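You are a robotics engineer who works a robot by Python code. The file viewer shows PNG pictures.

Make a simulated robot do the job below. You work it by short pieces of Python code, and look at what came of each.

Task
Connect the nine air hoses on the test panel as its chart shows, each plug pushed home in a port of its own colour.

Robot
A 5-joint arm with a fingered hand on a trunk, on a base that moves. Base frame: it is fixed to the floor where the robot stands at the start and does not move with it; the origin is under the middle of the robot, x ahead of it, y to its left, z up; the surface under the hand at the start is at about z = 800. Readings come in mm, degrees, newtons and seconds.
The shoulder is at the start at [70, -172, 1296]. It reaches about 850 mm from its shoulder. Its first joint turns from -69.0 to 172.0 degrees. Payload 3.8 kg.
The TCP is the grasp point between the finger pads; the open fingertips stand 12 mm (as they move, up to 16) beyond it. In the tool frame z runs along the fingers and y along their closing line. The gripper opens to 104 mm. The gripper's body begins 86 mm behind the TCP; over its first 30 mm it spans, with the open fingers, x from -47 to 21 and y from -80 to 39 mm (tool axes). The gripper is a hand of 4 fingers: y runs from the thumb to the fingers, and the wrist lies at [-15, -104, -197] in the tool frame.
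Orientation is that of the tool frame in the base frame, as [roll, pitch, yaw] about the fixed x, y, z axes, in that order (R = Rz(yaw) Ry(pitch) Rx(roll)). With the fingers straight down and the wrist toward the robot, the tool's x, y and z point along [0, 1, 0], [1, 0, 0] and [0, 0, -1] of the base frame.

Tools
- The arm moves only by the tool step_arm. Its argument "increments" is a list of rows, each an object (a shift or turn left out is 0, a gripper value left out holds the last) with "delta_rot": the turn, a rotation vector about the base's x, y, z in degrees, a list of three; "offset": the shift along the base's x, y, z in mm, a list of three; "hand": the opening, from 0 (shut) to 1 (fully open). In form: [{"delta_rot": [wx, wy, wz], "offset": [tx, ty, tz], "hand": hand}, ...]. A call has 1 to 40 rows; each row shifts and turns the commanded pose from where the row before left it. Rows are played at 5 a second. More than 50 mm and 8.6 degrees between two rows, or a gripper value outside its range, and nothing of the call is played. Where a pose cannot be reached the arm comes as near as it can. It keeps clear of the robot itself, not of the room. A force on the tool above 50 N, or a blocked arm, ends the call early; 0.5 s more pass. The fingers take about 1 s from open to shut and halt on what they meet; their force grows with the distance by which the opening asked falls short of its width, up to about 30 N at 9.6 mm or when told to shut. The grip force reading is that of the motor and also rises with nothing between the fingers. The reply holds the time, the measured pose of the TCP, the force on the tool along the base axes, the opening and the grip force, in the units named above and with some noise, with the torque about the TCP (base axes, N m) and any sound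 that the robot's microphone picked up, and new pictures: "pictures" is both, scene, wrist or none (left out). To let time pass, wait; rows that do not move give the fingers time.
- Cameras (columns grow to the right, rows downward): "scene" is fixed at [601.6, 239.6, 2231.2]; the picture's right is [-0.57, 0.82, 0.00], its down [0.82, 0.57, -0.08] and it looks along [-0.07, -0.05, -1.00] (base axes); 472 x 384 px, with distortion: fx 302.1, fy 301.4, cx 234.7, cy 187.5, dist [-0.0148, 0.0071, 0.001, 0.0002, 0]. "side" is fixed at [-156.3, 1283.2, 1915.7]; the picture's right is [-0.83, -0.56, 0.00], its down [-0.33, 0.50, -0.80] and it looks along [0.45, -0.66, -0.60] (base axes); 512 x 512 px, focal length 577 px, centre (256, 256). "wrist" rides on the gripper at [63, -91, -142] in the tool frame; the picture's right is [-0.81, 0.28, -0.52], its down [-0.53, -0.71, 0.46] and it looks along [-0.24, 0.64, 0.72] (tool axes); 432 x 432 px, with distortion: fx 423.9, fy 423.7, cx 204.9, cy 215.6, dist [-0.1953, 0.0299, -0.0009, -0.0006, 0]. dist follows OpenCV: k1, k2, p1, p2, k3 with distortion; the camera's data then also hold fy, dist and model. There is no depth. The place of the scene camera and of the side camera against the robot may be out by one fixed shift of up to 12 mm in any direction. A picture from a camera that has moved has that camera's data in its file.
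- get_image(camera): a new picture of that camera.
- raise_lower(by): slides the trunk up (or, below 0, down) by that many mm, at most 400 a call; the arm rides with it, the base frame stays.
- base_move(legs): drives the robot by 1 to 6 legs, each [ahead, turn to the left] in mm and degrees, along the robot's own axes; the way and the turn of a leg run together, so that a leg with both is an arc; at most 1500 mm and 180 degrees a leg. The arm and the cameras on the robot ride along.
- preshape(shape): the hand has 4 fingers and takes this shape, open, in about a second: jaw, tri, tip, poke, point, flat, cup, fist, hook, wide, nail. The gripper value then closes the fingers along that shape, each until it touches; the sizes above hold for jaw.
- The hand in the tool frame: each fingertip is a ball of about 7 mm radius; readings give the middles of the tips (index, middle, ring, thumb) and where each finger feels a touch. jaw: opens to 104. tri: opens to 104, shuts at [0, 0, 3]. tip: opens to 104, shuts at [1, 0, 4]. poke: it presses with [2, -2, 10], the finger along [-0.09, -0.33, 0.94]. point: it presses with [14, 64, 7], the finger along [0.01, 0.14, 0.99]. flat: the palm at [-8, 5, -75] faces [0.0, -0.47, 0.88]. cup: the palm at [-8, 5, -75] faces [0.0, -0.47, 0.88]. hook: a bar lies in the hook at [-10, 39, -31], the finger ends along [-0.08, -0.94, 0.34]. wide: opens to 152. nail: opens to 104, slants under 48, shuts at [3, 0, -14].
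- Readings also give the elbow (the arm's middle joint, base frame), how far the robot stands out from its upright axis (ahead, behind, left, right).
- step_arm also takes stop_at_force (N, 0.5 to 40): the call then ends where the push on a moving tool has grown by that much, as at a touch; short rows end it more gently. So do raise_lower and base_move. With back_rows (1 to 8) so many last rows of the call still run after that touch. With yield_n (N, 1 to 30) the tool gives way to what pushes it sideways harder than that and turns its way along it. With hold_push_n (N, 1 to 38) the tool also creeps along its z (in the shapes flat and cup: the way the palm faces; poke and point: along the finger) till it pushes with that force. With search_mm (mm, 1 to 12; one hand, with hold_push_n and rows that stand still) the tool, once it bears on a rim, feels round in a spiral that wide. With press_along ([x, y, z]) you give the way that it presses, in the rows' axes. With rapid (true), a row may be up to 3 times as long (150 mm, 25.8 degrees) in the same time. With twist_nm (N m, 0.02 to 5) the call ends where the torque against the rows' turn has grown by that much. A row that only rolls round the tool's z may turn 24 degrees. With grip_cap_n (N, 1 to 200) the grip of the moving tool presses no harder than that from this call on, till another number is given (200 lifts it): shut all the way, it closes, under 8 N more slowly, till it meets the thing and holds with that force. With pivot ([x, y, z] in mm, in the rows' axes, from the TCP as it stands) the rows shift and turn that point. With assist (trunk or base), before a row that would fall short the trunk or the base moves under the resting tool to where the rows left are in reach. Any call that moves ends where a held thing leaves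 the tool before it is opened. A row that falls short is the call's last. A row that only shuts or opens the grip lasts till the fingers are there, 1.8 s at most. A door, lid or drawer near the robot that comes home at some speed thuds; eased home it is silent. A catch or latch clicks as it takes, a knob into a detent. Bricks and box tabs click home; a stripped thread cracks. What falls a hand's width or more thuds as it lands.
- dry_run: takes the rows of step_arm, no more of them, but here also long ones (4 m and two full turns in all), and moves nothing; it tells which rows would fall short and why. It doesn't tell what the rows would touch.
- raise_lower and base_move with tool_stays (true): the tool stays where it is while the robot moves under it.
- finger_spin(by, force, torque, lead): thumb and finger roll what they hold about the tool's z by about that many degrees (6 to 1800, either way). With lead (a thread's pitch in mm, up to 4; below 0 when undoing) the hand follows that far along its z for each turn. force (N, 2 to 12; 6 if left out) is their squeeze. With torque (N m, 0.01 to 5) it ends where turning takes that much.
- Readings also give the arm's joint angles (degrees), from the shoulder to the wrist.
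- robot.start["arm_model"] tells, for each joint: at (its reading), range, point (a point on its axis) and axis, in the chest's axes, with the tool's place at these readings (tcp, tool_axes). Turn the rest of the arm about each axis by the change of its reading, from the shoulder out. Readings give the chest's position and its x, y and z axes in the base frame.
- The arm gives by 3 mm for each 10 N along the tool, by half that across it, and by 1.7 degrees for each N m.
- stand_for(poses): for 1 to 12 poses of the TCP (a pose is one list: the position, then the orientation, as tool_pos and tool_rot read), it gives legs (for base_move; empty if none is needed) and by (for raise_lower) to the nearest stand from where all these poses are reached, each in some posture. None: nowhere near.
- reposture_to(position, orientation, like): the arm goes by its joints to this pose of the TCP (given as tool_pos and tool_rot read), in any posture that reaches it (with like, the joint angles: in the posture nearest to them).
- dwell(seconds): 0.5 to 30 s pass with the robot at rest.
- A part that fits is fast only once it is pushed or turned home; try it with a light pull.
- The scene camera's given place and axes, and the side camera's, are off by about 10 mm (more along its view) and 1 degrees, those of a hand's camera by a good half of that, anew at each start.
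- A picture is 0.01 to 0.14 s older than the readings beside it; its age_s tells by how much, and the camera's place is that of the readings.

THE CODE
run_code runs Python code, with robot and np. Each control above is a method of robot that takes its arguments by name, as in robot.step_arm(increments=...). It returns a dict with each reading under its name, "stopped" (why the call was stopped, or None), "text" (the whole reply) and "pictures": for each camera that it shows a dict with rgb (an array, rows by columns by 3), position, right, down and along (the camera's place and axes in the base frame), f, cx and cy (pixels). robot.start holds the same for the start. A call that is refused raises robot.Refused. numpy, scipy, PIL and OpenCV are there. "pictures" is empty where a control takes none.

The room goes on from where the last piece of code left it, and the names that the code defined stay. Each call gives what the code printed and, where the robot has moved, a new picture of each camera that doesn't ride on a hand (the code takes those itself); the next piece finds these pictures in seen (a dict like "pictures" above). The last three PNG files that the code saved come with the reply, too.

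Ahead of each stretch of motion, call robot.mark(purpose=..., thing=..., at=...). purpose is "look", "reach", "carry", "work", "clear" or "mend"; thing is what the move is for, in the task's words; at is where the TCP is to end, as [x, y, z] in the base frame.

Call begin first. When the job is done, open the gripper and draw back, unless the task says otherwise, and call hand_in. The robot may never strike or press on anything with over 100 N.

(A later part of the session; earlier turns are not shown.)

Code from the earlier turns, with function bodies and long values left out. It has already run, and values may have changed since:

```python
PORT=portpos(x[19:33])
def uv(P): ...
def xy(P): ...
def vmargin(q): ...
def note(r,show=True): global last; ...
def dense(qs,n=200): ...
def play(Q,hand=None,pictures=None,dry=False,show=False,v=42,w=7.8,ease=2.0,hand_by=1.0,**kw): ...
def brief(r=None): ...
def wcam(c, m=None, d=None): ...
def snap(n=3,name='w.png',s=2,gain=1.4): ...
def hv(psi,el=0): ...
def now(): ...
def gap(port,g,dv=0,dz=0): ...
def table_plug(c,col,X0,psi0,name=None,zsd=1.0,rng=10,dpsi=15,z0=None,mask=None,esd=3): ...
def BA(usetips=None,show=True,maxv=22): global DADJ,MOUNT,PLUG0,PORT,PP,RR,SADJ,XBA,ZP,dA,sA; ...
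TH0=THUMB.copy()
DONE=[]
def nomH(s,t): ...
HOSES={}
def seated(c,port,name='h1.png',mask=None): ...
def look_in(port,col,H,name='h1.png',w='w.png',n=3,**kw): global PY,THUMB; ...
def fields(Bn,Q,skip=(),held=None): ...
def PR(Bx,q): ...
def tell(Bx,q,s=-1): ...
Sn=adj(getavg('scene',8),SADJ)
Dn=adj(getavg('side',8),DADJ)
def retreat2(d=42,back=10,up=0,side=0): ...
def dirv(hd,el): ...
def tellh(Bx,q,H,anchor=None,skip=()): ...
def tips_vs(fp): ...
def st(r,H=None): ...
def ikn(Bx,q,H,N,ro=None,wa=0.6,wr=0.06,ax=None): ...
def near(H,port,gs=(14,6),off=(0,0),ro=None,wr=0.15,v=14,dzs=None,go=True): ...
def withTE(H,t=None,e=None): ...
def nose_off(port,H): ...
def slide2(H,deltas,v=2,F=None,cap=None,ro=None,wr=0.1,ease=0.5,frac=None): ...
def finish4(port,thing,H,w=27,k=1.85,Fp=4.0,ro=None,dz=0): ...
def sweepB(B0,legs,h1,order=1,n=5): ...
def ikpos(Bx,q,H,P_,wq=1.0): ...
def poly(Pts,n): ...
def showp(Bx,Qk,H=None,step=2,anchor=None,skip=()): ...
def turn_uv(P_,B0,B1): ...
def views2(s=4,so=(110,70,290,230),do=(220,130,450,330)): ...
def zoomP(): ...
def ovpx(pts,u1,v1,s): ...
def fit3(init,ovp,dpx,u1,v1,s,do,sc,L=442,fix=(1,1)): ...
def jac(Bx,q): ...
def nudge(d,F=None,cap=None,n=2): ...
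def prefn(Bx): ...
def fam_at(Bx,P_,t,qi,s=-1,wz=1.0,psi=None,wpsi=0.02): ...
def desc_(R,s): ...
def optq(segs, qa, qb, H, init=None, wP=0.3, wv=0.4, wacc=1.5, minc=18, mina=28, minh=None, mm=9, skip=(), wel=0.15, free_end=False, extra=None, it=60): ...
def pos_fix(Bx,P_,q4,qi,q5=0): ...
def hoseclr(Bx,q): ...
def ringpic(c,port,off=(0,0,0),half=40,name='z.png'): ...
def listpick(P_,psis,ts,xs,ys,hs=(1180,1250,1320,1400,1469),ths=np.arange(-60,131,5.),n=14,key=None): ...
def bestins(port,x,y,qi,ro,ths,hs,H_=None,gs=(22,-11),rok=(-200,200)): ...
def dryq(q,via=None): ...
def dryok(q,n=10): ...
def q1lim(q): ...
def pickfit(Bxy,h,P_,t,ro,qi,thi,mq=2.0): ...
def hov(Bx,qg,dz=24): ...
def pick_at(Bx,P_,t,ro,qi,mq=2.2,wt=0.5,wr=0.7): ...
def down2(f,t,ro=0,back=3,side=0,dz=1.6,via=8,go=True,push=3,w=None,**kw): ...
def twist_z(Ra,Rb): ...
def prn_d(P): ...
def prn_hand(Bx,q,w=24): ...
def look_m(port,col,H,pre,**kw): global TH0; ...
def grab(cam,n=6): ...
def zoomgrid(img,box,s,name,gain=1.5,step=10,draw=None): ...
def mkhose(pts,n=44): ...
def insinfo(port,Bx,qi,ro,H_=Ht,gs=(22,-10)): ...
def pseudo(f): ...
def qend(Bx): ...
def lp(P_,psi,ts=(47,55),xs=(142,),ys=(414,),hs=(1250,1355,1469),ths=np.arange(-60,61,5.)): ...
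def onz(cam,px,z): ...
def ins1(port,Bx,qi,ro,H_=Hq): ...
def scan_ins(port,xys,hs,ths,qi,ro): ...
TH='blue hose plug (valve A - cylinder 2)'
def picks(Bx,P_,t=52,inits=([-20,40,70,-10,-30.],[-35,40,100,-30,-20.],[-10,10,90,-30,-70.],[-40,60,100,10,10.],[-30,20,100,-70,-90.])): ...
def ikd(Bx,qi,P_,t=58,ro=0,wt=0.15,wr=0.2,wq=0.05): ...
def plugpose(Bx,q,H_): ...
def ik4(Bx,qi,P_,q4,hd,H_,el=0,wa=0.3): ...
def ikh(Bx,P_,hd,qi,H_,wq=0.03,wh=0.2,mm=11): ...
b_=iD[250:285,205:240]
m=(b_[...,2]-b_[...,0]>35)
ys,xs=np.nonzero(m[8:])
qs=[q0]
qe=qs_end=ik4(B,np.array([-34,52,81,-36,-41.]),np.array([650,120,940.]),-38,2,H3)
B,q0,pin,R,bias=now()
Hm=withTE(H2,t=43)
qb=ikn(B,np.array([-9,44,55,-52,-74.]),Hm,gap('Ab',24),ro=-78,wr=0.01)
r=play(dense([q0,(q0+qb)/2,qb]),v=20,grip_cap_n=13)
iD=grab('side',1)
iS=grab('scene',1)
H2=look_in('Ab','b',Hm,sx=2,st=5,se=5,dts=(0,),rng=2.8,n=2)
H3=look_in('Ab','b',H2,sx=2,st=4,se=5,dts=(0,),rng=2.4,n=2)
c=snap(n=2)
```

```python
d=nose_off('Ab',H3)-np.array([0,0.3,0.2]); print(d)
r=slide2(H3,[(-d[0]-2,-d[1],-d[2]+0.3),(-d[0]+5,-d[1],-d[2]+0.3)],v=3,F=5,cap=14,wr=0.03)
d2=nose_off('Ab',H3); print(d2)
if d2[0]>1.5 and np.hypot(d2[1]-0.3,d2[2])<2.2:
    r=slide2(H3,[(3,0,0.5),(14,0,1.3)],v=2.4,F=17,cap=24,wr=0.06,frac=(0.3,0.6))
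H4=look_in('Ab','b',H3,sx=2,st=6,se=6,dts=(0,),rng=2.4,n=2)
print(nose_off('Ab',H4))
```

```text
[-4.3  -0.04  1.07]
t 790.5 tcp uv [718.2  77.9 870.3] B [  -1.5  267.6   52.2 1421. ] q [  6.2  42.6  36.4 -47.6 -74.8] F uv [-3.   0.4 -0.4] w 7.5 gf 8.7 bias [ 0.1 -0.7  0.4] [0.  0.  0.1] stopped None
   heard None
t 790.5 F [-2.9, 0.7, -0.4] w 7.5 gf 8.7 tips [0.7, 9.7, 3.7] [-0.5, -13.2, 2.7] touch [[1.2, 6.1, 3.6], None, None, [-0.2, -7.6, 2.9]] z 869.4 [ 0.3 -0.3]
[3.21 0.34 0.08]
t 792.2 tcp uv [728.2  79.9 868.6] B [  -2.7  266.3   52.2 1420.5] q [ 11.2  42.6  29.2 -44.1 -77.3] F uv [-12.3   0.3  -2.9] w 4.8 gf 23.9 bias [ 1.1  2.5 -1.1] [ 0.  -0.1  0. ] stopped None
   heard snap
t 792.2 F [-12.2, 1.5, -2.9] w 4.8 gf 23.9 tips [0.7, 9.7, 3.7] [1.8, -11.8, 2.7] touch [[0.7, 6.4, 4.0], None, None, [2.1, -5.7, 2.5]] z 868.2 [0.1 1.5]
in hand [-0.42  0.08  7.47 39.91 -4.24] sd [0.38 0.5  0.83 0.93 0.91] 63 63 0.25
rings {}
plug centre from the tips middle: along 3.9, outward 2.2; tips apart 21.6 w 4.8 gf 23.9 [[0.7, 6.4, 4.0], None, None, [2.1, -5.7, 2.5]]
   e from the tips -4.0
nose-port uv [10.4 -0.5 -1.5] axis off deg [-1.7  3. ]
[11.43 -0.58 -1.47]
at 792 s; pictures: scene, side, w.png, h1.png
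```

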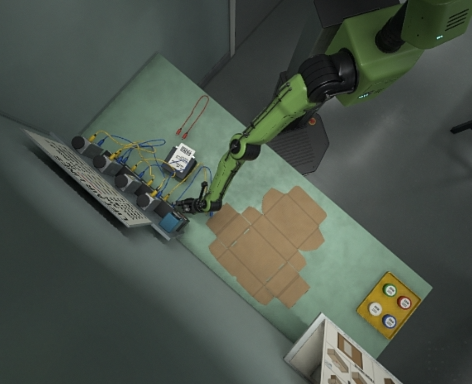

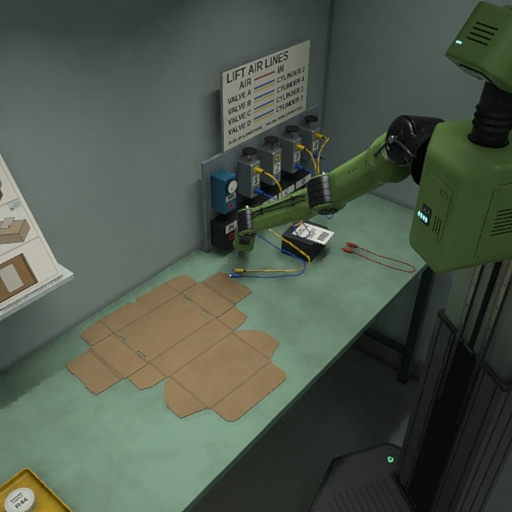

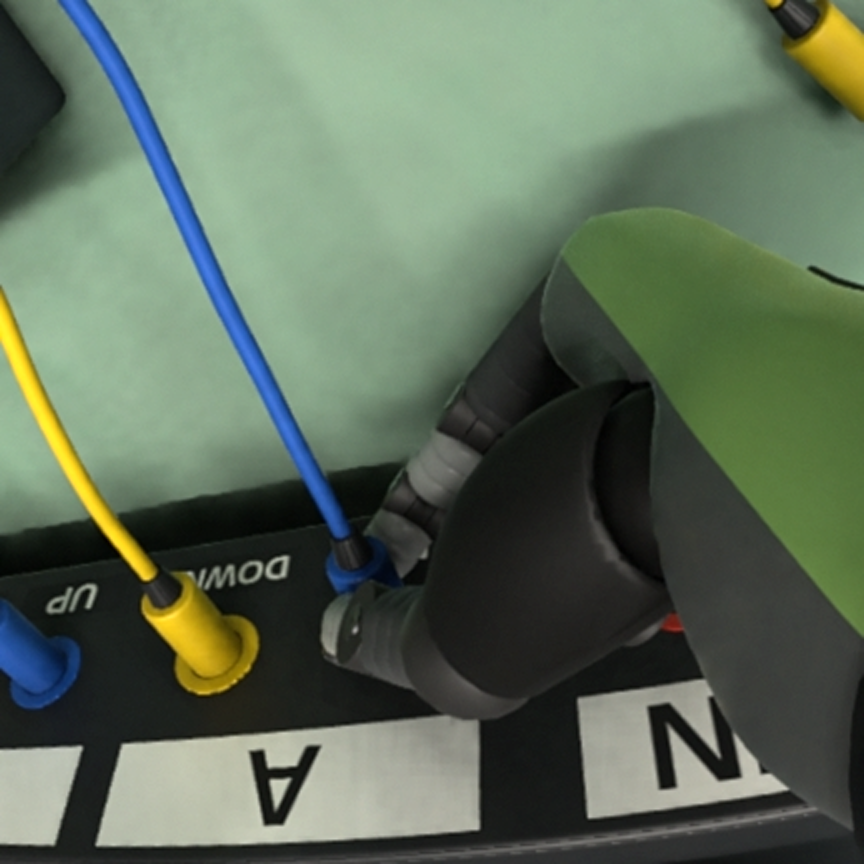

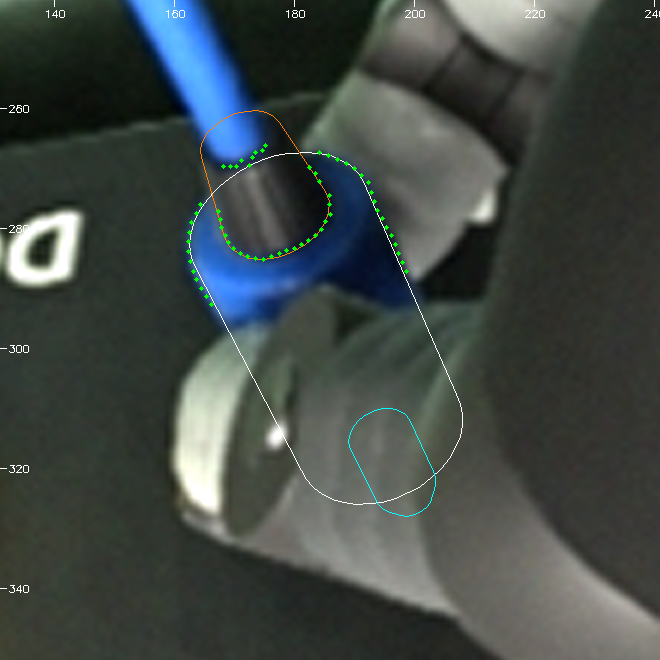

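```python
ok=finish4('Ab',TH,H4,Fp=5,dz=0)
print(ok,DONE)
iS=grab('scene',6); iD=grab('side',6)
zoomgrid(iS,(185,180,235,235),16,'sc.png'); zoomgrid(iD,(215,235,320,295),9,'sd.png',gain=1.6); c=snap(n=2)
```

```text
t 793.3 tcp uv [725.2  78.3 868.8] B [  -0.1  266.2   52.2 1419.2] q [  7.9  42.8  34.1 -46.2 -75.6] F uv [ 0.9 -0.6 -1.9] w 4.7 gf 24.2 bias [-0.8  0.6 -1.6] [-0.1  0.1 -0.3] stopped None
   heard None
t 793.3 F [0.8, -0.7, -1.9] w 4.7 gf 24.2 tips [0.7, 9.7, 3.7] [-1.2, -12.0, 3.1] touch [[1.0, 6.2, 4.3], None, None, [-0.2, -8.5, 4.0]] z 868.6 [ 1.  -1.1]
t 794.2 tcp uv [726.2  78.6 870.7] B [   0.4  266.2   52.2 1419.2] q [  6.9  42.9  35.7 -47.1 -74.9] F uv [ 4.7 -0.8 -0.4] w 5.7 gf 23.8 bias [ 1.3  0.7 -0.9] [-0.   0.1  0.1] stopped None
   heard None
t 794.2 F [4.6, -1.3, -0.4] w 5.7 gf 23.8 tips [1.8, 8.6, 4.4] [-1.8, -12.3, 3.0] touch [[0.6, 5.1, 4.3], None, None, [-0.8, -7.8, 3.8]] z 870.3 [ 0.2 -1.9]
pull 4.7
Ab depth, dv, dz, angles (array([11.2,  0.3,  0.1,  0.7, -3.8]), array([0.7, 0.2, 0.4, 0.5, 1. ]), 75, 75)
True ['Db', '3b', 'Dy', '4b', '3y', 'Bb', '1b', 'Cb', '1y', 'Cy', 'By', '4y', 'Ay', 'Ab']
at 797 s; pictures: scene, side, sc.png, sd.png, w.png
```

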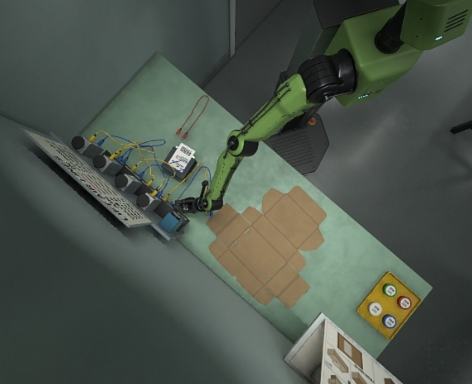

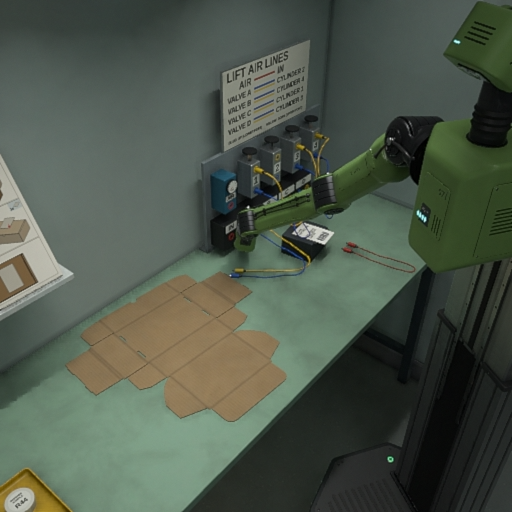

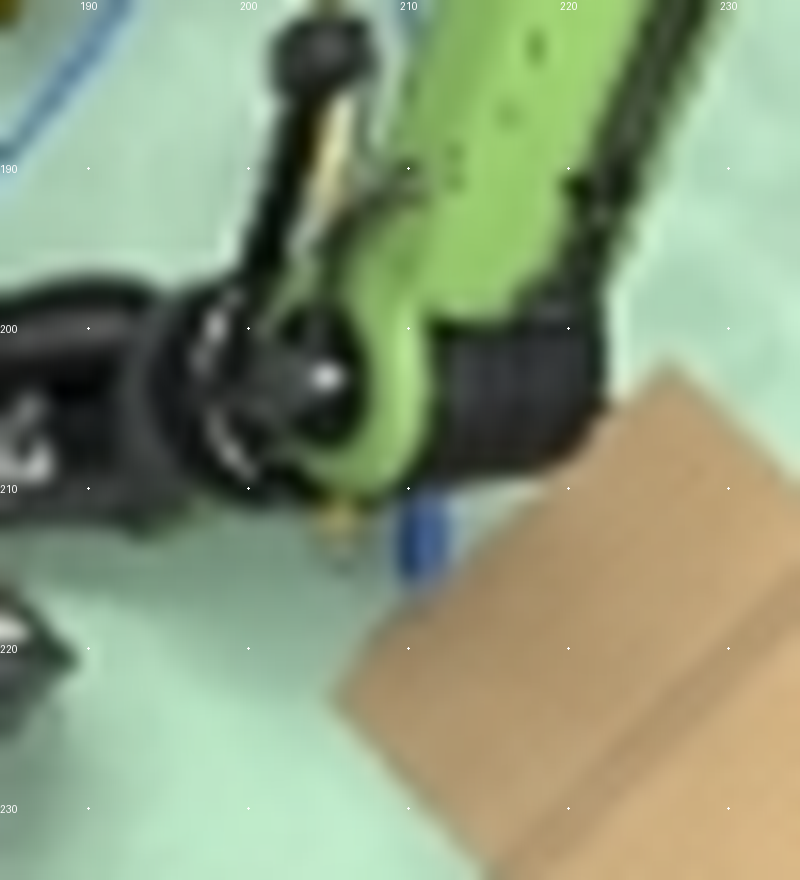

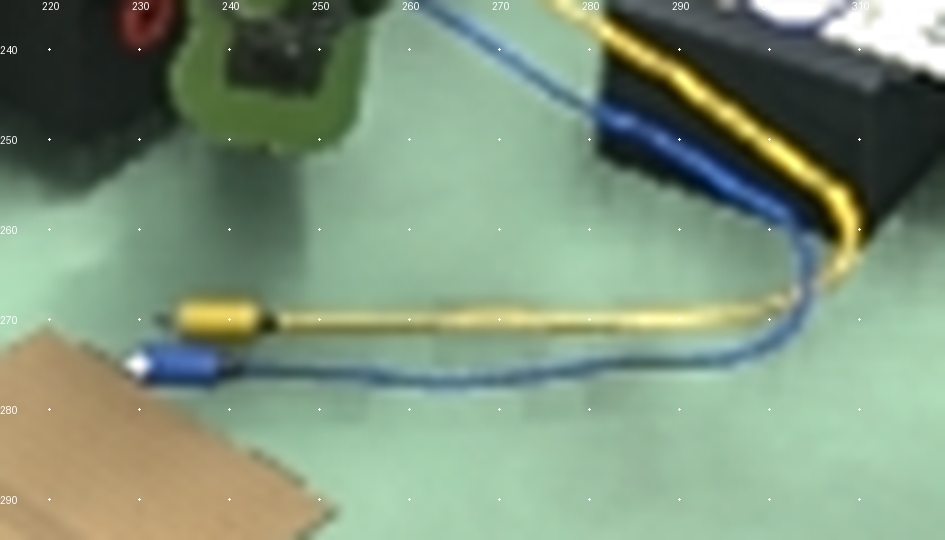

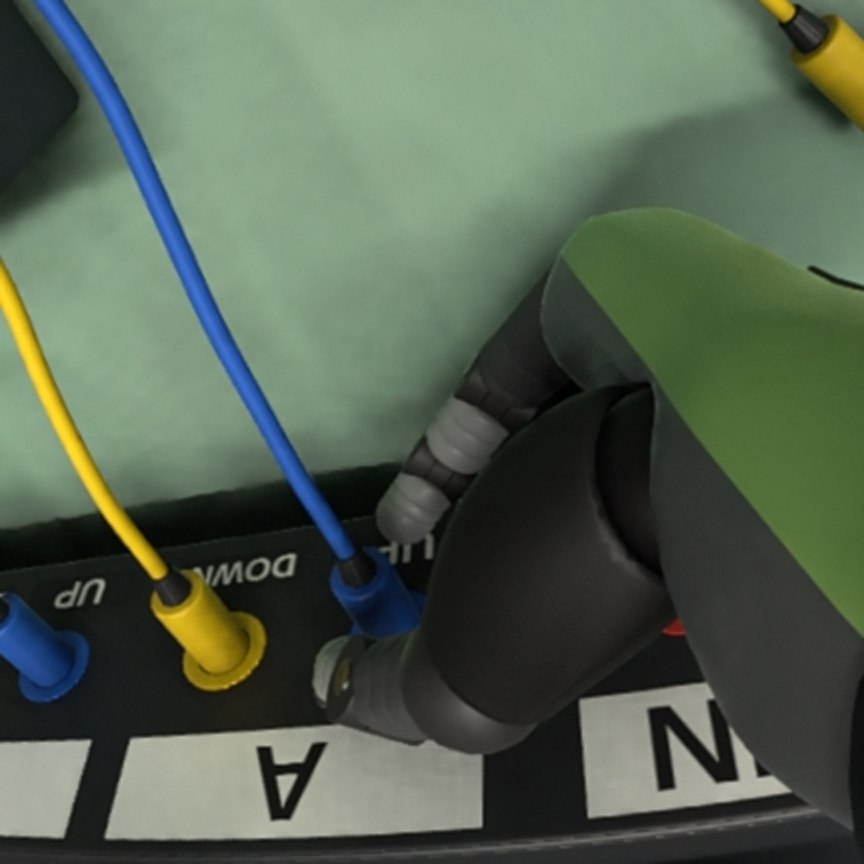

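```python
B,q0,pin,R,bias=now()
pb=onz(Dn,(234.3,275.1),807); py=onz(Dn,(238.7,269.8),807); print(pb,onz(Sn,(211,213),807),py)
HOSES['y4']=mkhose([(717,28,870),(670,28,865),(620,32,852),(570,35,842),(525,38,830),(505,55,815),(525,90,804),(580,130,804),(650,185,807)],100)
HOSES['b4']=mkhose([(717,74,870),(670,72,862),(620,70,848),(570,66,835),(528,66,822),(512,85,812),(530,115,804),(580,163,804),(645,213,807)],100)
PB=np.array([660,222,808.5])
for h in (1280,1300,1320):
    Bx=B.copy(); Bx[3]=h
    for q,d in picks(Bx,PB[:2],53)[:1]: print(h,tell(Bx,q),'m %.0f'%vmargin(q[None])[0],prn_hand(Bx,q),hoseclr(Bx,q))
Bl=B.copy(); Bl[3]=1300
qg=picks(Bl,PB[:2]-[3.5,2],53)[0][0]; qh=hov(Bl,qg,26); print(tell(Bl,qh),'|',tell(B,qh))
qr=retreat2(d=50,back=8,up=15)
Q1=dense([q0]+list(qr)+[(qr[-1]+qh)/2+np.array([0,-2,8,0,0]),qh])
for q in list(Q1[::20])+[qh]: print(tell(B,q),'m %.0f'%vmargin(q[None])[0])
```

```text
[655.96 224.67 807.  ] [655.47 222.72 807.  ] [663.07 195.77 807.  ]
1280 [660. 222. 809.] q [-36.  63.  60.  44. -10.] hd/t/roll [22.8 53.   0. ] {'table_hand': 14, 'printer_hand': 17, 'printer_arm': 19, 'label_arm': 59} [0, 21, -21] m 30 [(24, 6), (73, 6), (60, 6)] {'y4': (12, 6, [570.0, 35.0, 842.0]), 'b4': (-11, 6, [573.0, 66.0, 836.0])}
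1300 [660. 222. 808.] q [-34.  59.  60.  38. -11.] hd/t/roll [17.5 53.  -0. ] {'table_hand': 14, 'printer_hand': 26, 'printer_arm': 22, 'label_arm': 57} [0, 24, -10] m 32 [(35, 6), (76, 6), (61, 6)] {'b4': (-3, 6, [560.0, 65.0, 832.0])}
1320 [660. 222. 808.] q [-31.  56.  60.  34. -12.] hd/t/roll [12.5 53.  -0. ] {'table_hand': 14, 'printer_hand': 36, 'printer_arm': 27, 'label_arm': 59} [0, 29, 3] m 35 [(47, 6), (82, 6), (66, 6)] {'b4': (8, 6, [552.0, 64.0, 830.0])}
[657. 220. 834.] q [-38.  65.  61.  45. -11.] hd/t/roll [25.9 53.  -1.5] {'table_hand': 39, 'printer_hand': 12, 'printer_arm': 45} [12, 47, -5] | [657. 220. 955.] q [-38.  65.  61.  45. -11.] hd/t/roll [25.9 53.  -1.5] {} [77, 112, 51]
[726.  75. 872.] q [  7.  43.  35. -47. -75.] hd/t/roll [ -4.1  38.2 -75.8] {'table_hand': 39, 'manifold_hand': 11, 'air_hand': 54} [8, 78, 5] m 33
[713.  87. 876.] q [  3.  43.  44. -53. -72.] hd/t/roll [ -4.   37.7 -76.4] {'table_hand': 43, 'manifold_hand': 23} [21, 94, 9] m 42
[700. 100. 885.] q [ -0.  43.  52. -59. -70.] hd/t/roll [ -4.6  37.9 -77. ] {'table_hand': 51, 'manifold_hand': 36} [34, 111, 19] m 50
[686. 112. 896.] q [ -3.  43.  60. -66. -68.] hd/t/roll [ -5.7  38.8 -77.5] {'manifold_hand': 50} [48, 130, 34] m 49
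[698. 125. 895.] q [ -8.  44.  64. -57. -62.] hd/t/roll [-17.3  55.4 -70.2] {'manifold_hand': 41} [35, 134, 46] m 58
[724. 161. 897.] q [-13.  47.  67. -38. -53.] hd/t/roll [-16.3  64.6 -54.6] {'manifold_hand': 35, 'air_hand': 50} [8, 130, 67] m 53
[733. 204. 907.] q [-18.  51.  68. -17. -43.] hd/t/roll [ -7.1  66.3 -38.5] {'manifold_hand': 40, 'air_hand': 46} [11, 127, 85] m 48
[722. 226. 916.] q [-23.  54.  68.  -1. -35.] hd/t/roll [  1.9  65.  -27.2] {'manifold_hand': 52, 'air_hand': 55} [33, 125, 79] m 43
[704. 236. 926.] q [-28.  57.  67.  15. -27.] hd/t/roll [ 10.7  62.2 -17.6] {} [49, 121, 67] m 38
[680. 233. 939.] q [-33.  61.  64.  30. -19.] hd/t/roll [19.  58.1 -9. ] {} [64, 114, 54] m 33
[657. 220. 955.] q [-38.  65.  61.  45. -11.] hd/t/roll [25.9 53.  -1.5] {} [77, 112, 51] m 28
at 797 s; pictures: none, as the robot has not moved
```

```python
PB=np.array([656,223.5,808.5])
Bl=B.copy(); Bl[3]=1322
qg=picks(Bl,PB[:2]-[3.5,2],53)[0][0]; print(tell(Bl,qg))
qh=ikd(Bl,qg,np.r_[PB[:2]-[3.5,2],835],t=51,wq=0.2); print(tell(Bl,qh),prn_hand(Bl,qh),'|',tell(B,qh))
Hd=nomH(-1,50)
qv=ik4(B,np.array([-20,50,72,-25,-40.]),np.array([662,165,918.]),-28,0,Hd); qv2=ik4(B,qv,np.array([655,205,928.]),8,10,Hd)
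Q1=dense([q0]+list(qr[:2])+[qr[2],qv,qv2,qh])
for q in list(Q1[::16])+[qh]: print(tell(B,q),'m %.0f'%vmargin(q[None])[0])
```

```text
[652. 221. 808.] q [-32.  56.  60.  35. -12.] hd/t/roll [13.7 53.  -0. ] {'table_hand': 14, 'printer_hand': 33, 'printer_arm': 26, 'label_arm': 56} [0, 28, 2]
[653. 222. 835.] q [-36.  61.  61.  40. -12.] hd/t/roll [20.7 52.9 -0.9] {'table_hand': 40, 'printer_hand': 21, 'printer_arm': 47} [21, 49, 6] [(30, 6), (69, 6), (54, 6)] | [653. 222. 933.] q [-36.  61.  61.  40. -12.] hd/t/roll [20.7 52.9 -0.9] {} [80, 125, 46]
[726.  75. 872.] q [  7.  43.  35. -47. -75.] hd/t/roll [ -4.1  38.2 -75.8] {'table_hand': 39, 'manifold_hand': 11, 'air_hand': 54} [8, 78, 5] m 33
[713.  87. 877.] q [  3.  43.  44. -53. -72.] hd/t/roll [ -4.1  37.7 -76.4] {'table_hand': 44, 'manifold_hand': 23} [21, 94, 9] m 42
[699. 100. 885.] q [ -0.  43.  53. -60. -70.] hd/t/roll [ -4.6  37.9 -77. ] {'table_hand': 52, 'manifold_hand': 37} [35, 113, 20] m 51
[685. 114. 897.] q [ -4.  43.  61. -66. -68.] hd/t/roll [ -6.7  40.1 -77.2] {'manifold_hand': 50} [49, 132, 36] m 49
[684. 119. 905.] q [-11.  45.  69. -62. -60.] hd/t/roll [-20.4  56.9 -71.6] {'manifold_hand': 53} [48, 144, 44] m 53
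[684. 122. 915.] q [-20.  50.  77. -54. -46.] hd/t/roll [-24.5  64.6 -61.4] {'manifold_hand': 55} [47, 155, 53] m 46
[677. 135. 919.] q [-30.  55.  83. -44. -31.] hd/t/roll [-18.9  62.4 -49.7] {} [55, 167, 72] m 36
[664. 156. 918.] q [-38.  60.  87. -33. -17.] hd/t/roll [-10.8  56.3 -38.9] {} [69, 174, 85] m 28
[660. 177. 919.] q [-42.  65.  87. -20.  -7.] hd/t/roll [ -4.2  50.5 -29.6] {} [74, 165, 85] m 24
[659. 195. 924.] q [-46.  70.  83.  -4.   3.] hd/t/roll [  2.8  44.  -20.1] {} [73, 144, 85] m 20
[652. 207. 929.] q [-47.  72.  78.  11.   7.] hd/t/roll [  9.4  39.9 -12.8] {} [79, 127, 85] m 19
[650. 213. 933.] q [-44.  70.  72.  24.   3.] hd/t/roll [14.7 41.1 -6.7] {} [81, 117, 85] m 22
[653. 218. 935.] q [-39.  64.  65.  35.  -6.] hd/t/roll [19.  48.  -2.1] {} [79, 119, 60] m 27
[653. 222. 933.] q [-36.  61.  61.  40. -12.] hd/t/roll [20.7 52.9 -0.9] {} [80, 125, 46] m 30
at 797 s; pictures: none, as the robot has not moved
```

```python
Q1=dense([q0]+list(qr)+[np.array([-17,47,78,-52,-52.]),np.array([-31,54,80,-10,-32.]),qh])
L=[tell(B,q) for q in list(Q1[::20])+[qh]]
for l in L: print(l)
ok=all(fields(B[None],q[None])[0][0]>20 for q in Q1[60:])
print(ok)
if ok:
    robot.mark(purpose='clear',thing=TH,at=[float(round(x)) for x in PR(B,qr[-1])[0]])
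    n1=np.argmin(np.abs(Q1-qr[-1]).sum(1))
    robot.mark(purpose='reach',thing=TH,at=[float(round(x)) for x in xy(PB)])
    r=play(Q1,v=30,hand=20/104); brief(r)
    r=note(robot.raise_lower(by=-98),False); brief(r)
    c=snap()
```

```text
[726.  75. 872.] q [  7.  43.  35. -47. -75.] hd/t/roll [ -4.1  38.2 -75.8] {'table_hand': 39, 'manifold_hand': 11, 'air_hand': 54} [8, 78, 5]
[712.  88. 877.] q [  3.  43.  45. -54. -72.] hd/t/roll [ -4.1  37.7 -76.5] {'table_hand': 44, 'manifold_hand': 24} [22, 95, 10]
[696. 102. 887.] q [ -1.  43.  54. -61. -70.] hd/t/roll [ -4.6  37.8 -77.1] {'table_hand': 53, 'manifold_hand': 39} [38, 115, 21]
[686. 122. 899.] q [ -5.  43.  63. -65. -67.] hd/t/roll [ -9.4  44.1 -75.9] {'manifold_hand': 51} [48, 137, 44]
[687. 157. 908.] q [-12.  45.  74. -59. -58.] hd/t/roll [-16.9  58.5 -66. ] {} [46, 159, 67]
[683. 167. 905.] q [-19.  48.  78. -49. -50.] hd/t/roll [-15.1  61.4 -57. ] {} [50, 167, 69]
[680. 183. 896.] q [-25.  50.  79. -33. -42.] hd/t/roll [ -7.2  60.6 -46.2] {} [55, 169, 66]
[668. 221. 897.] q [-30.  53.  80. -14. -34.] hd/t/roll [  3.3  58.9 -32.3] {} [71, 170, 75]
[655. 252. 908.] q [-33.  56.  78.   4. -26.] hd/t/roll [ 11.4  57.4 -19.3] {} [93, 161, 85]
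[651. 245. 916.] q [-35.  59.  71.  22. -19.] hd/t/roll [16.9 55.1 -9.2] {} [93, 141, 71]
[653. 222. 933.] q [-36.  61.  61.  40. -12.] hd/t/roll [20.7 52.9 -0.9] {} [80, 125, 46]
True
t 800.5 tcp uv [648.4 220.7 932.3] B [  -1.3  266.3   52.2 1420.1] q [-36.3  61.3  62.1  39.6 -11.4] F uv [0.2 0.3 0.1] w 20.2 gf 0.0 bias [ 0.5  1.2 -2.7] [ 0.2  0.  -0.1] stopped None
t 802.1 tcp uv [649.5 221.6 837.1] B [  -1.2  268.    52.2 1322.3] q [-36.2  61.3  62.2  39.5 -11.4] F uv [-0.2  0.4  0.4] w 19.7 gf 0.1 bias [ 1.  -0.9 -0.6] [-0.   0.  -0.1] stopped None
at 802 s; pictures: scene, side, w.png
```

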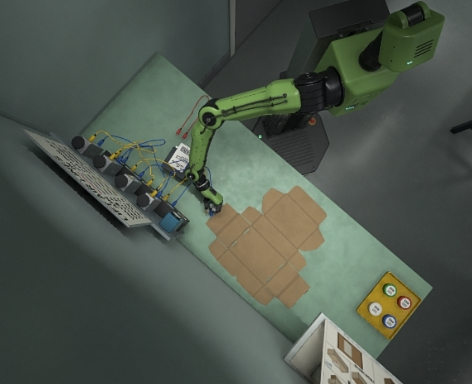

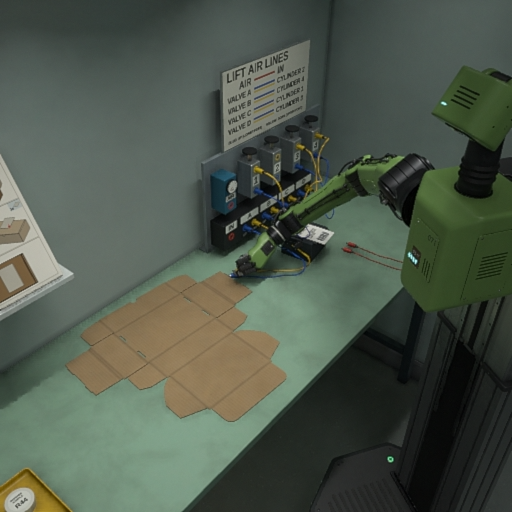

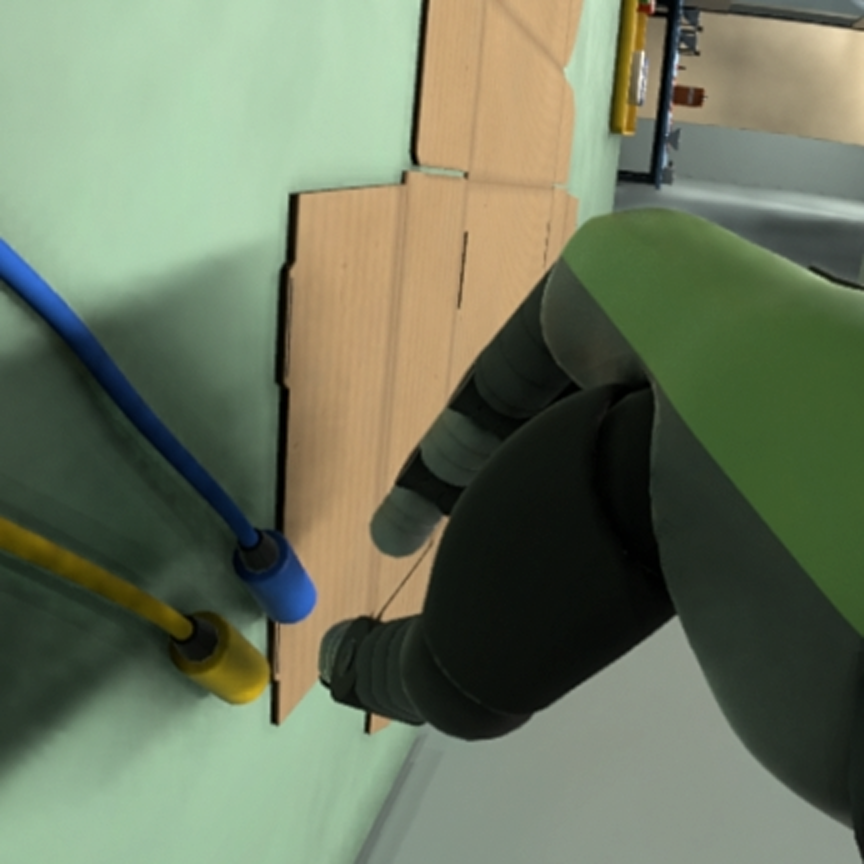

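```python
fy=table_plug(c,'y',xy(np.array([663,196,ZP])),28,'z.png',mask=TH0+[-6,22],esd=3,rng=10,dpsi=15)
f=table_plug(c,'b',xy(np.array([656,223.5,ZP])),28,'h1.png',mask=TH0+[-6,22],esd=3,rng=10,dpsi=15)
cw=wcam(c)
for px in ((145,120),(144,200),(141,262),(138,322),(139,358)):
    print(px,onz(cw,px,802.5).round(1))
for px in ((141,205),(138.5,262)): print('foot',onz(cw,px,800).round(1))
a=f['a']; n=np.array([-a[1],a[0],0]); print('yellow rel',(fy['X']-f['X'])@a,(fy['X']-f['X'])@n)
down2(f,53,0,back=4,go=False)
```

```text
on bench [663.31 199.79 807.68] [33.84  0.28] sd [1.13 1.07 0.7  0.22 0.31] 114 123 0.21
on bench [657.47 226.65 807.79] [31.09  0.09] sd [1.24 1.48 0.79 0.31 0.33] 108 121 0.34
(145, 120) [580.6 244.2 802.5]
(144, 200) [619.1 244.4 802.5]
(141, 262) [651.2 241.2 802.5]
(138, 322) [685.3 237.1 802.5]
(139, 358) [710.4 237.6 802.5]
foot [622.7 246.3 800. ]
foot [652.8 243.5 800. ]
yellow rel -11.38222476676799 -25.024650570796954
via [653. 225. 817.] q [-33.  57.  61.  36. -12.] hd/t/roll [15.5 53.   0. ] {'table_hand': 22, 'printer_hand': 33, 'printer_arm': 33} [9, 35, 4]
end [654. 225. 809.] q [-32.  56.  61.  34. -12.] hd/t/roll [13.4 53.   0. ] {'table_hand': 14, 'printer_hand': 37, 'printer_arm': 28, 'label_arm': 59} [1, 30, 3]
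at 802 s; pictures: z.png, h1.png
```

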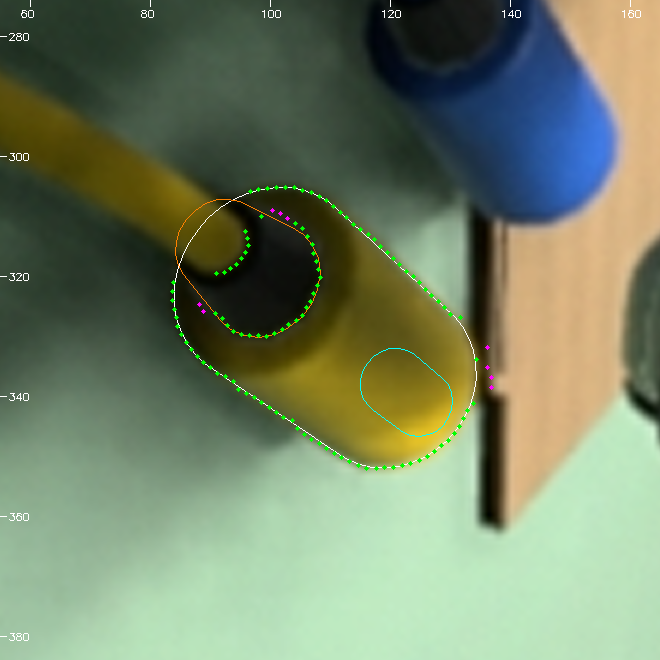

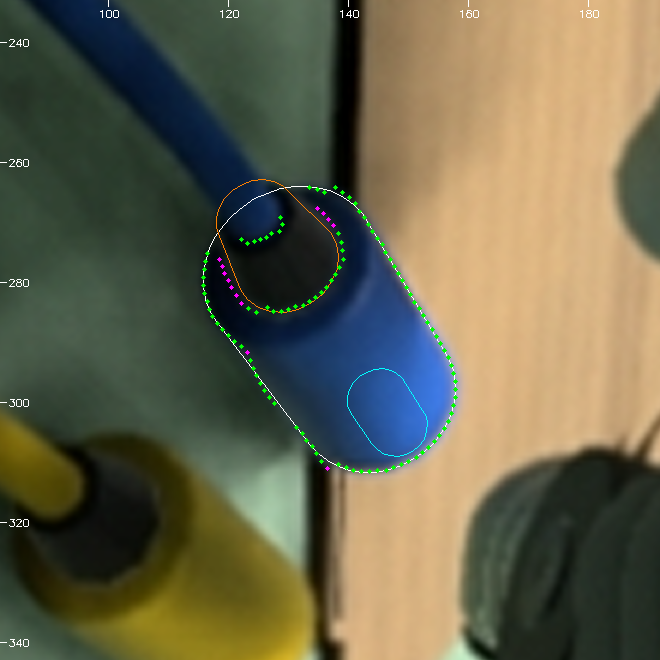

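```python
B,q0,pin,R,bias=now()
Xb=f['X'].copy(); cp=np.array(cw['position']); dr=(Xb-cp); Xb=cp+dr*((ZP+0.3-cp[2])/dr[2]); print(uv(Xb))
a=hv(f['x'][3]); n=hv(f['x'][3]+90)
qs=[q0]; 
qg=pick_at(B,uv(np.r_[Xb[:2],808.6]-4.5*a-3*n-bias),53,0,q0); dg=desc_(PR(B,qg)[1],-1)
for lat,z in ((5.3,822),(5.3,815.3),(1.5,811.5)):
    qs.append(pick_at(B,uv(np.r_[Xb[:2],z]-4.5*a+lat*n-bias),dg[1],0,qs[-1]))
qs.append(qg)
for q in qs: print(tell(B,q))
robot.mark(purpose='reach',thing=TH,at=[float(round(x)) for x in Xb])
r=play(dense(qs[:3]),v=10,hand=23/104,hand_by=0.5); brief(r)
c=snap(n=2); tips_vs(dict(f,X=Xb))
f3=table_plug(c,'b',Xb,f['x'][3],'h1.png',mask=TH0+[-6,22],esd=3,rng=5,dpsi=5); tips_vs(f3)
```

```text
[658.33 227.92 807.17]
[651. 223. 835.] q [-36.  61.  62.  40. -11.] hd/t/roll [21.  52.5 -1.3] {'table_hand': 40, 'printer_hand': 23, 'printer_arm': 50} [23, 52, 9]
[651. 230. 822.] q [-34.  58.  62.  36. -12.] hd/t/roll [17.1 53.   0. ] {'table_hand': 28, 'printer_hand': 35, 'printer_arm': 39} [14, 41, 8]
[651. 230. 816.] q [-33.  57.  62.  35. -12.] hd/t/roll [15.3 53.   0. ] {'table_hand': 21, 'printer_hand': 39, 'printer_arm': 35} [8, 37, 3]
[653. 227. 812.] q [-32.  56.  61.  34. -12.] hd/t/roll [14.1 53.   0. ] {'table_hand': 17, 'printer_hand': 38, 'printer_arm': 31} [4, 33, 3]
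[656. 223. 809.] q [-31.  56.  60.  34. -12.] hd/t/roll [13. 53.  0.] {'table_hand': 14, 'printer_hand': 37, 'printer_arm': 28, 'label_arm': 59} [1, 30, 4]
t 803.4 tcp uv [648.8 228.3 816.2] B [  -1.   267.9   52.2 1322.3] q [-32.4  56.6  61.7  35.2 -12.2] F uv [-0.1 -0.3 -0.9] w 22.0 gf 0.1 bias [-0.1 -1.  -1.9] [0.  0.1 0.1] stopped None
index/thumb along [  1.1 -10.1] across [ 22.1 -13.6] z [814.9 815.3]
on bench [655.94 224.92 807.87] [31.75  0.06] sd [1.55 1.49 0.63 0.42 0.37] 90 98 0.34
index/thumb along [ 5.1 -6.5] across [ 23.  -12.5] z [814.9 815.3]
at 803 s; pictures: scene, side, w.png, h1.png
```

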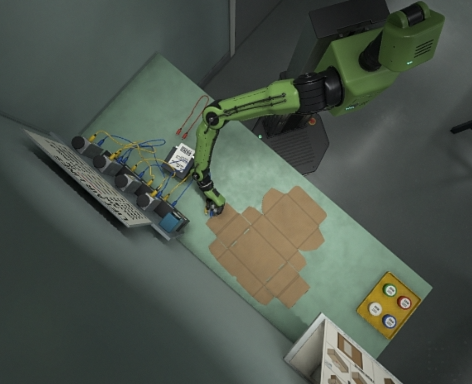

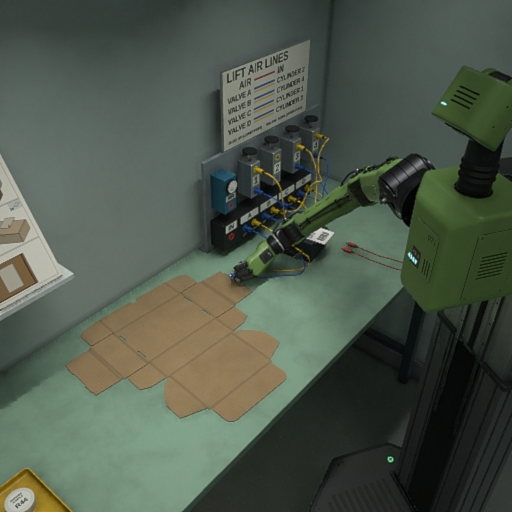

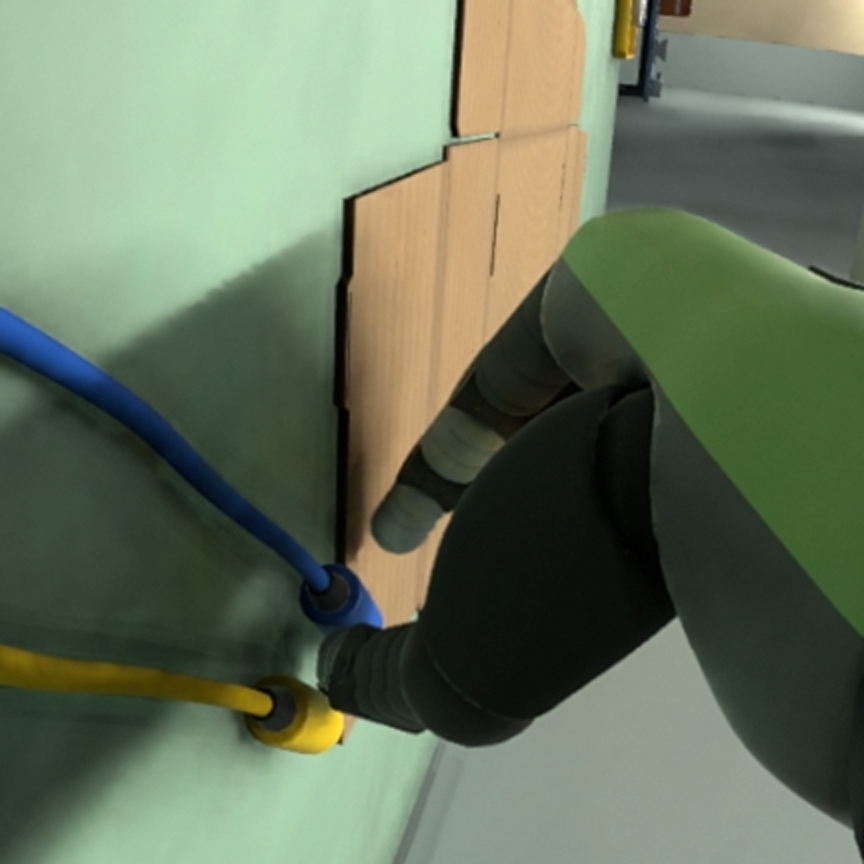

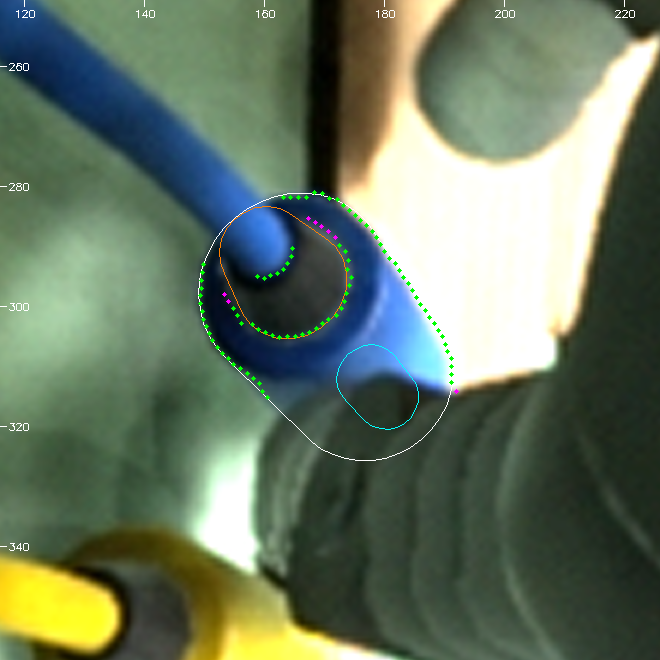

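```python
B,q0,pin,R,bias=now()
qs2=[q0]
for lat,z in ((1.8,812.3),(-2.5,808.8)):
    qs2.append(pick_at(B,uv(np.r_[Xb[:2],z]-5.3*a+lat*n-bias),53,0,qs2[-1]))
r=play(dense(qs2),v=3.5,ease=0.5,stop_at_force=5); brief(r)
r=note(robot.step_arm(increments=[{},{},{}],hold_push_n=3,press_along=[0,0,-1]),False); st(r)
c=snap(n=2); tips_vs(dict(f,X=Xb))
f3=table_plug(c,'b',Xb,f['x'][3],'h1.png',mask=TH0+[-6,22],esd=3,rng=5,dpsi=8); tips_vs(f3)
```

```text
STOPPED stopped in row 3: the force on the tool changed by as much as was asked; the commanded pose now lies on the row's line, as far along as the tool got
t 805.0 tcp uv [653.4 222.3 812.8] B [  -1.4  267.8   52.2 1322.3] q [-31.7  56.   60.5  34.7 -12. ] F uv [ 0.6 -0.3  0.6] w 23.5 gf 0.1 bias [ 1.  -1.1 -1.3] [-0.   0.1 -0. ] stopped stopped in row 3: the force on the tool changed by as much as was asked; the commanded pose now lies on the row's line, as far along as the tool got
t 805.8 F [-1.0, -0.1, 1.9] w 23.6 gf 0.2 tips [0.5, 18.5, 3.8] [-0.4, -19.9, 3.0] touch [[3.6, 19.5, 12.4], None, None, None] z 810.5 None
index/thumb along [  0.8 -10.8] across [ 15.7 -21. ] z [810.4 811.5]
on bench [656.7  224.71 807.61] [30.76  0.39] sd [1.62 1.57 0.61 0.28 0.27] 102 116 0.32
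index/thumb along [ 3.9 -7.5] across [ 17.3 -19.4] z [810.4 811.5]
at 806 s; pictures: scene, side, w.png, h1.png
```

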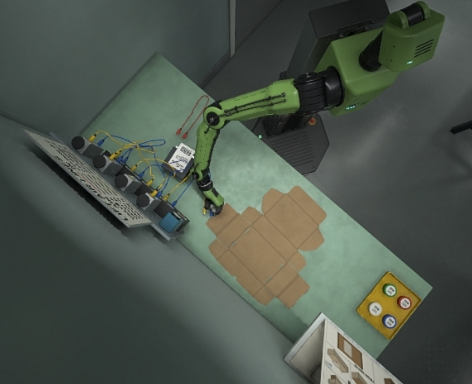

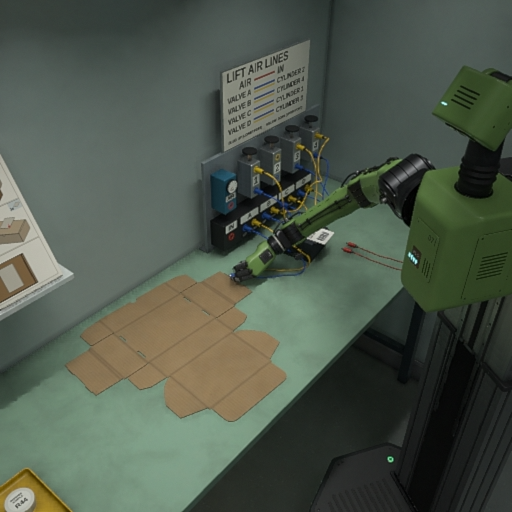

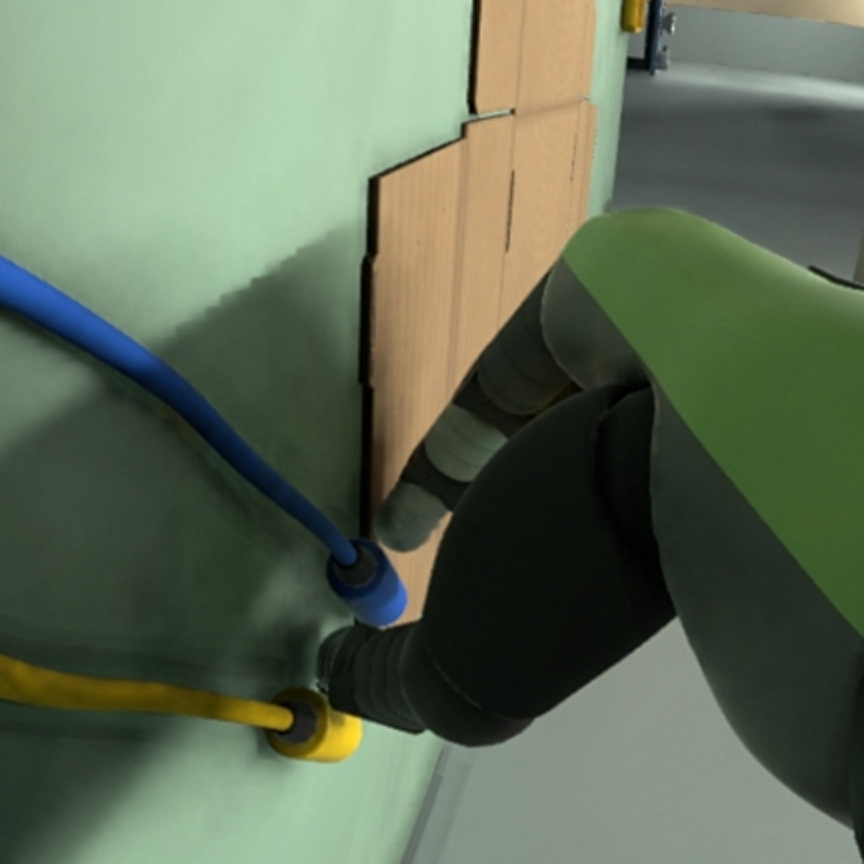

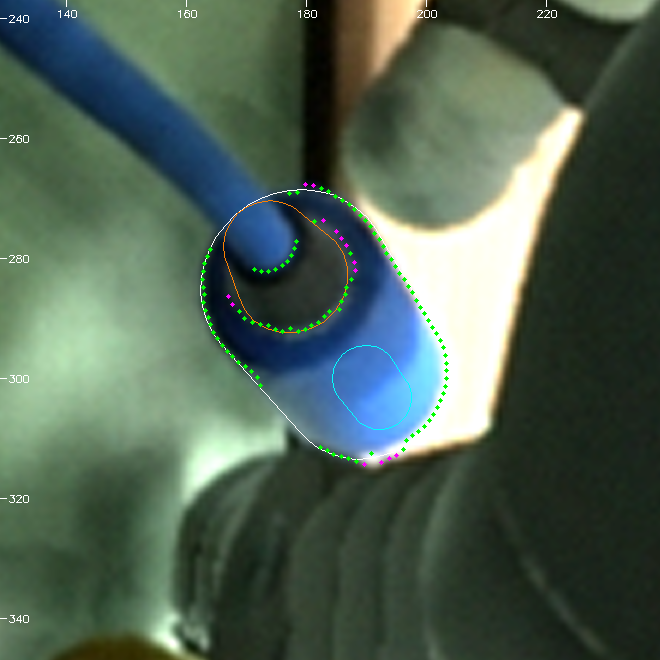

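```python
B,q0,pin,R,bias=now()
P0=uv(pin)
qs3=[q0]
for dP in ((1.2,-3,0.6),(2.4,-5.3,0.2),(2.4,-5.5,-2)):
    qs3.append(pick_at(B,P0+np.array(dP),53,0,qs3[-1]))
r=play(dense(qs3),v=3,ease=0.5,hand=18.5/104,hand_by=0.6); brief(r)
r=note(robot.step_arm(increments=[{},{},{}],hold_push_n=3.5,press_along=[0,0,-1]),False); st(r)
c=snap(n=2)
f3=table_plug(c,'b',Xb-3*n,f['x'][3],'h1.png',mask=TH0+[-3,12],esd=3,rng=5,dpsi=12); tips_vs(f3)
```

```text
t 806.9 tcp uv [655.3 218.2 810.7] B [  -1.7  268.4   52.2 1319.9] q [-31.3  55.6  59.2  35.3 -12.1] F uv [-1.7  0.6  6.2] w 19.9 gf 6.5 bias [ 1.5 -0.3  1.5] [-0.  -0.1  0.1] stopped None
t 808.0 F [0.0, 0.3, 0.3] w 16.5 gf 1.6 tips [0.0, 14.1, 4.2] [-0.3, -14.4, 1.7] touch [[0.0, 8.1, 5.2], None, None, [2.6, -13.5, 7.9]] z 807.7 None
on bench [659.62 218.53 807.27] [22.53  0.1 ] sd [1.72 1.66 0.64 0.9  0.49] 72 85 0.3
index/thumb along [ 1.1 -5.5] across [ 13.6 -14.2] z [807.6 809.4]
at 808 s; pictures: scene, side, w.png, h1.png
```

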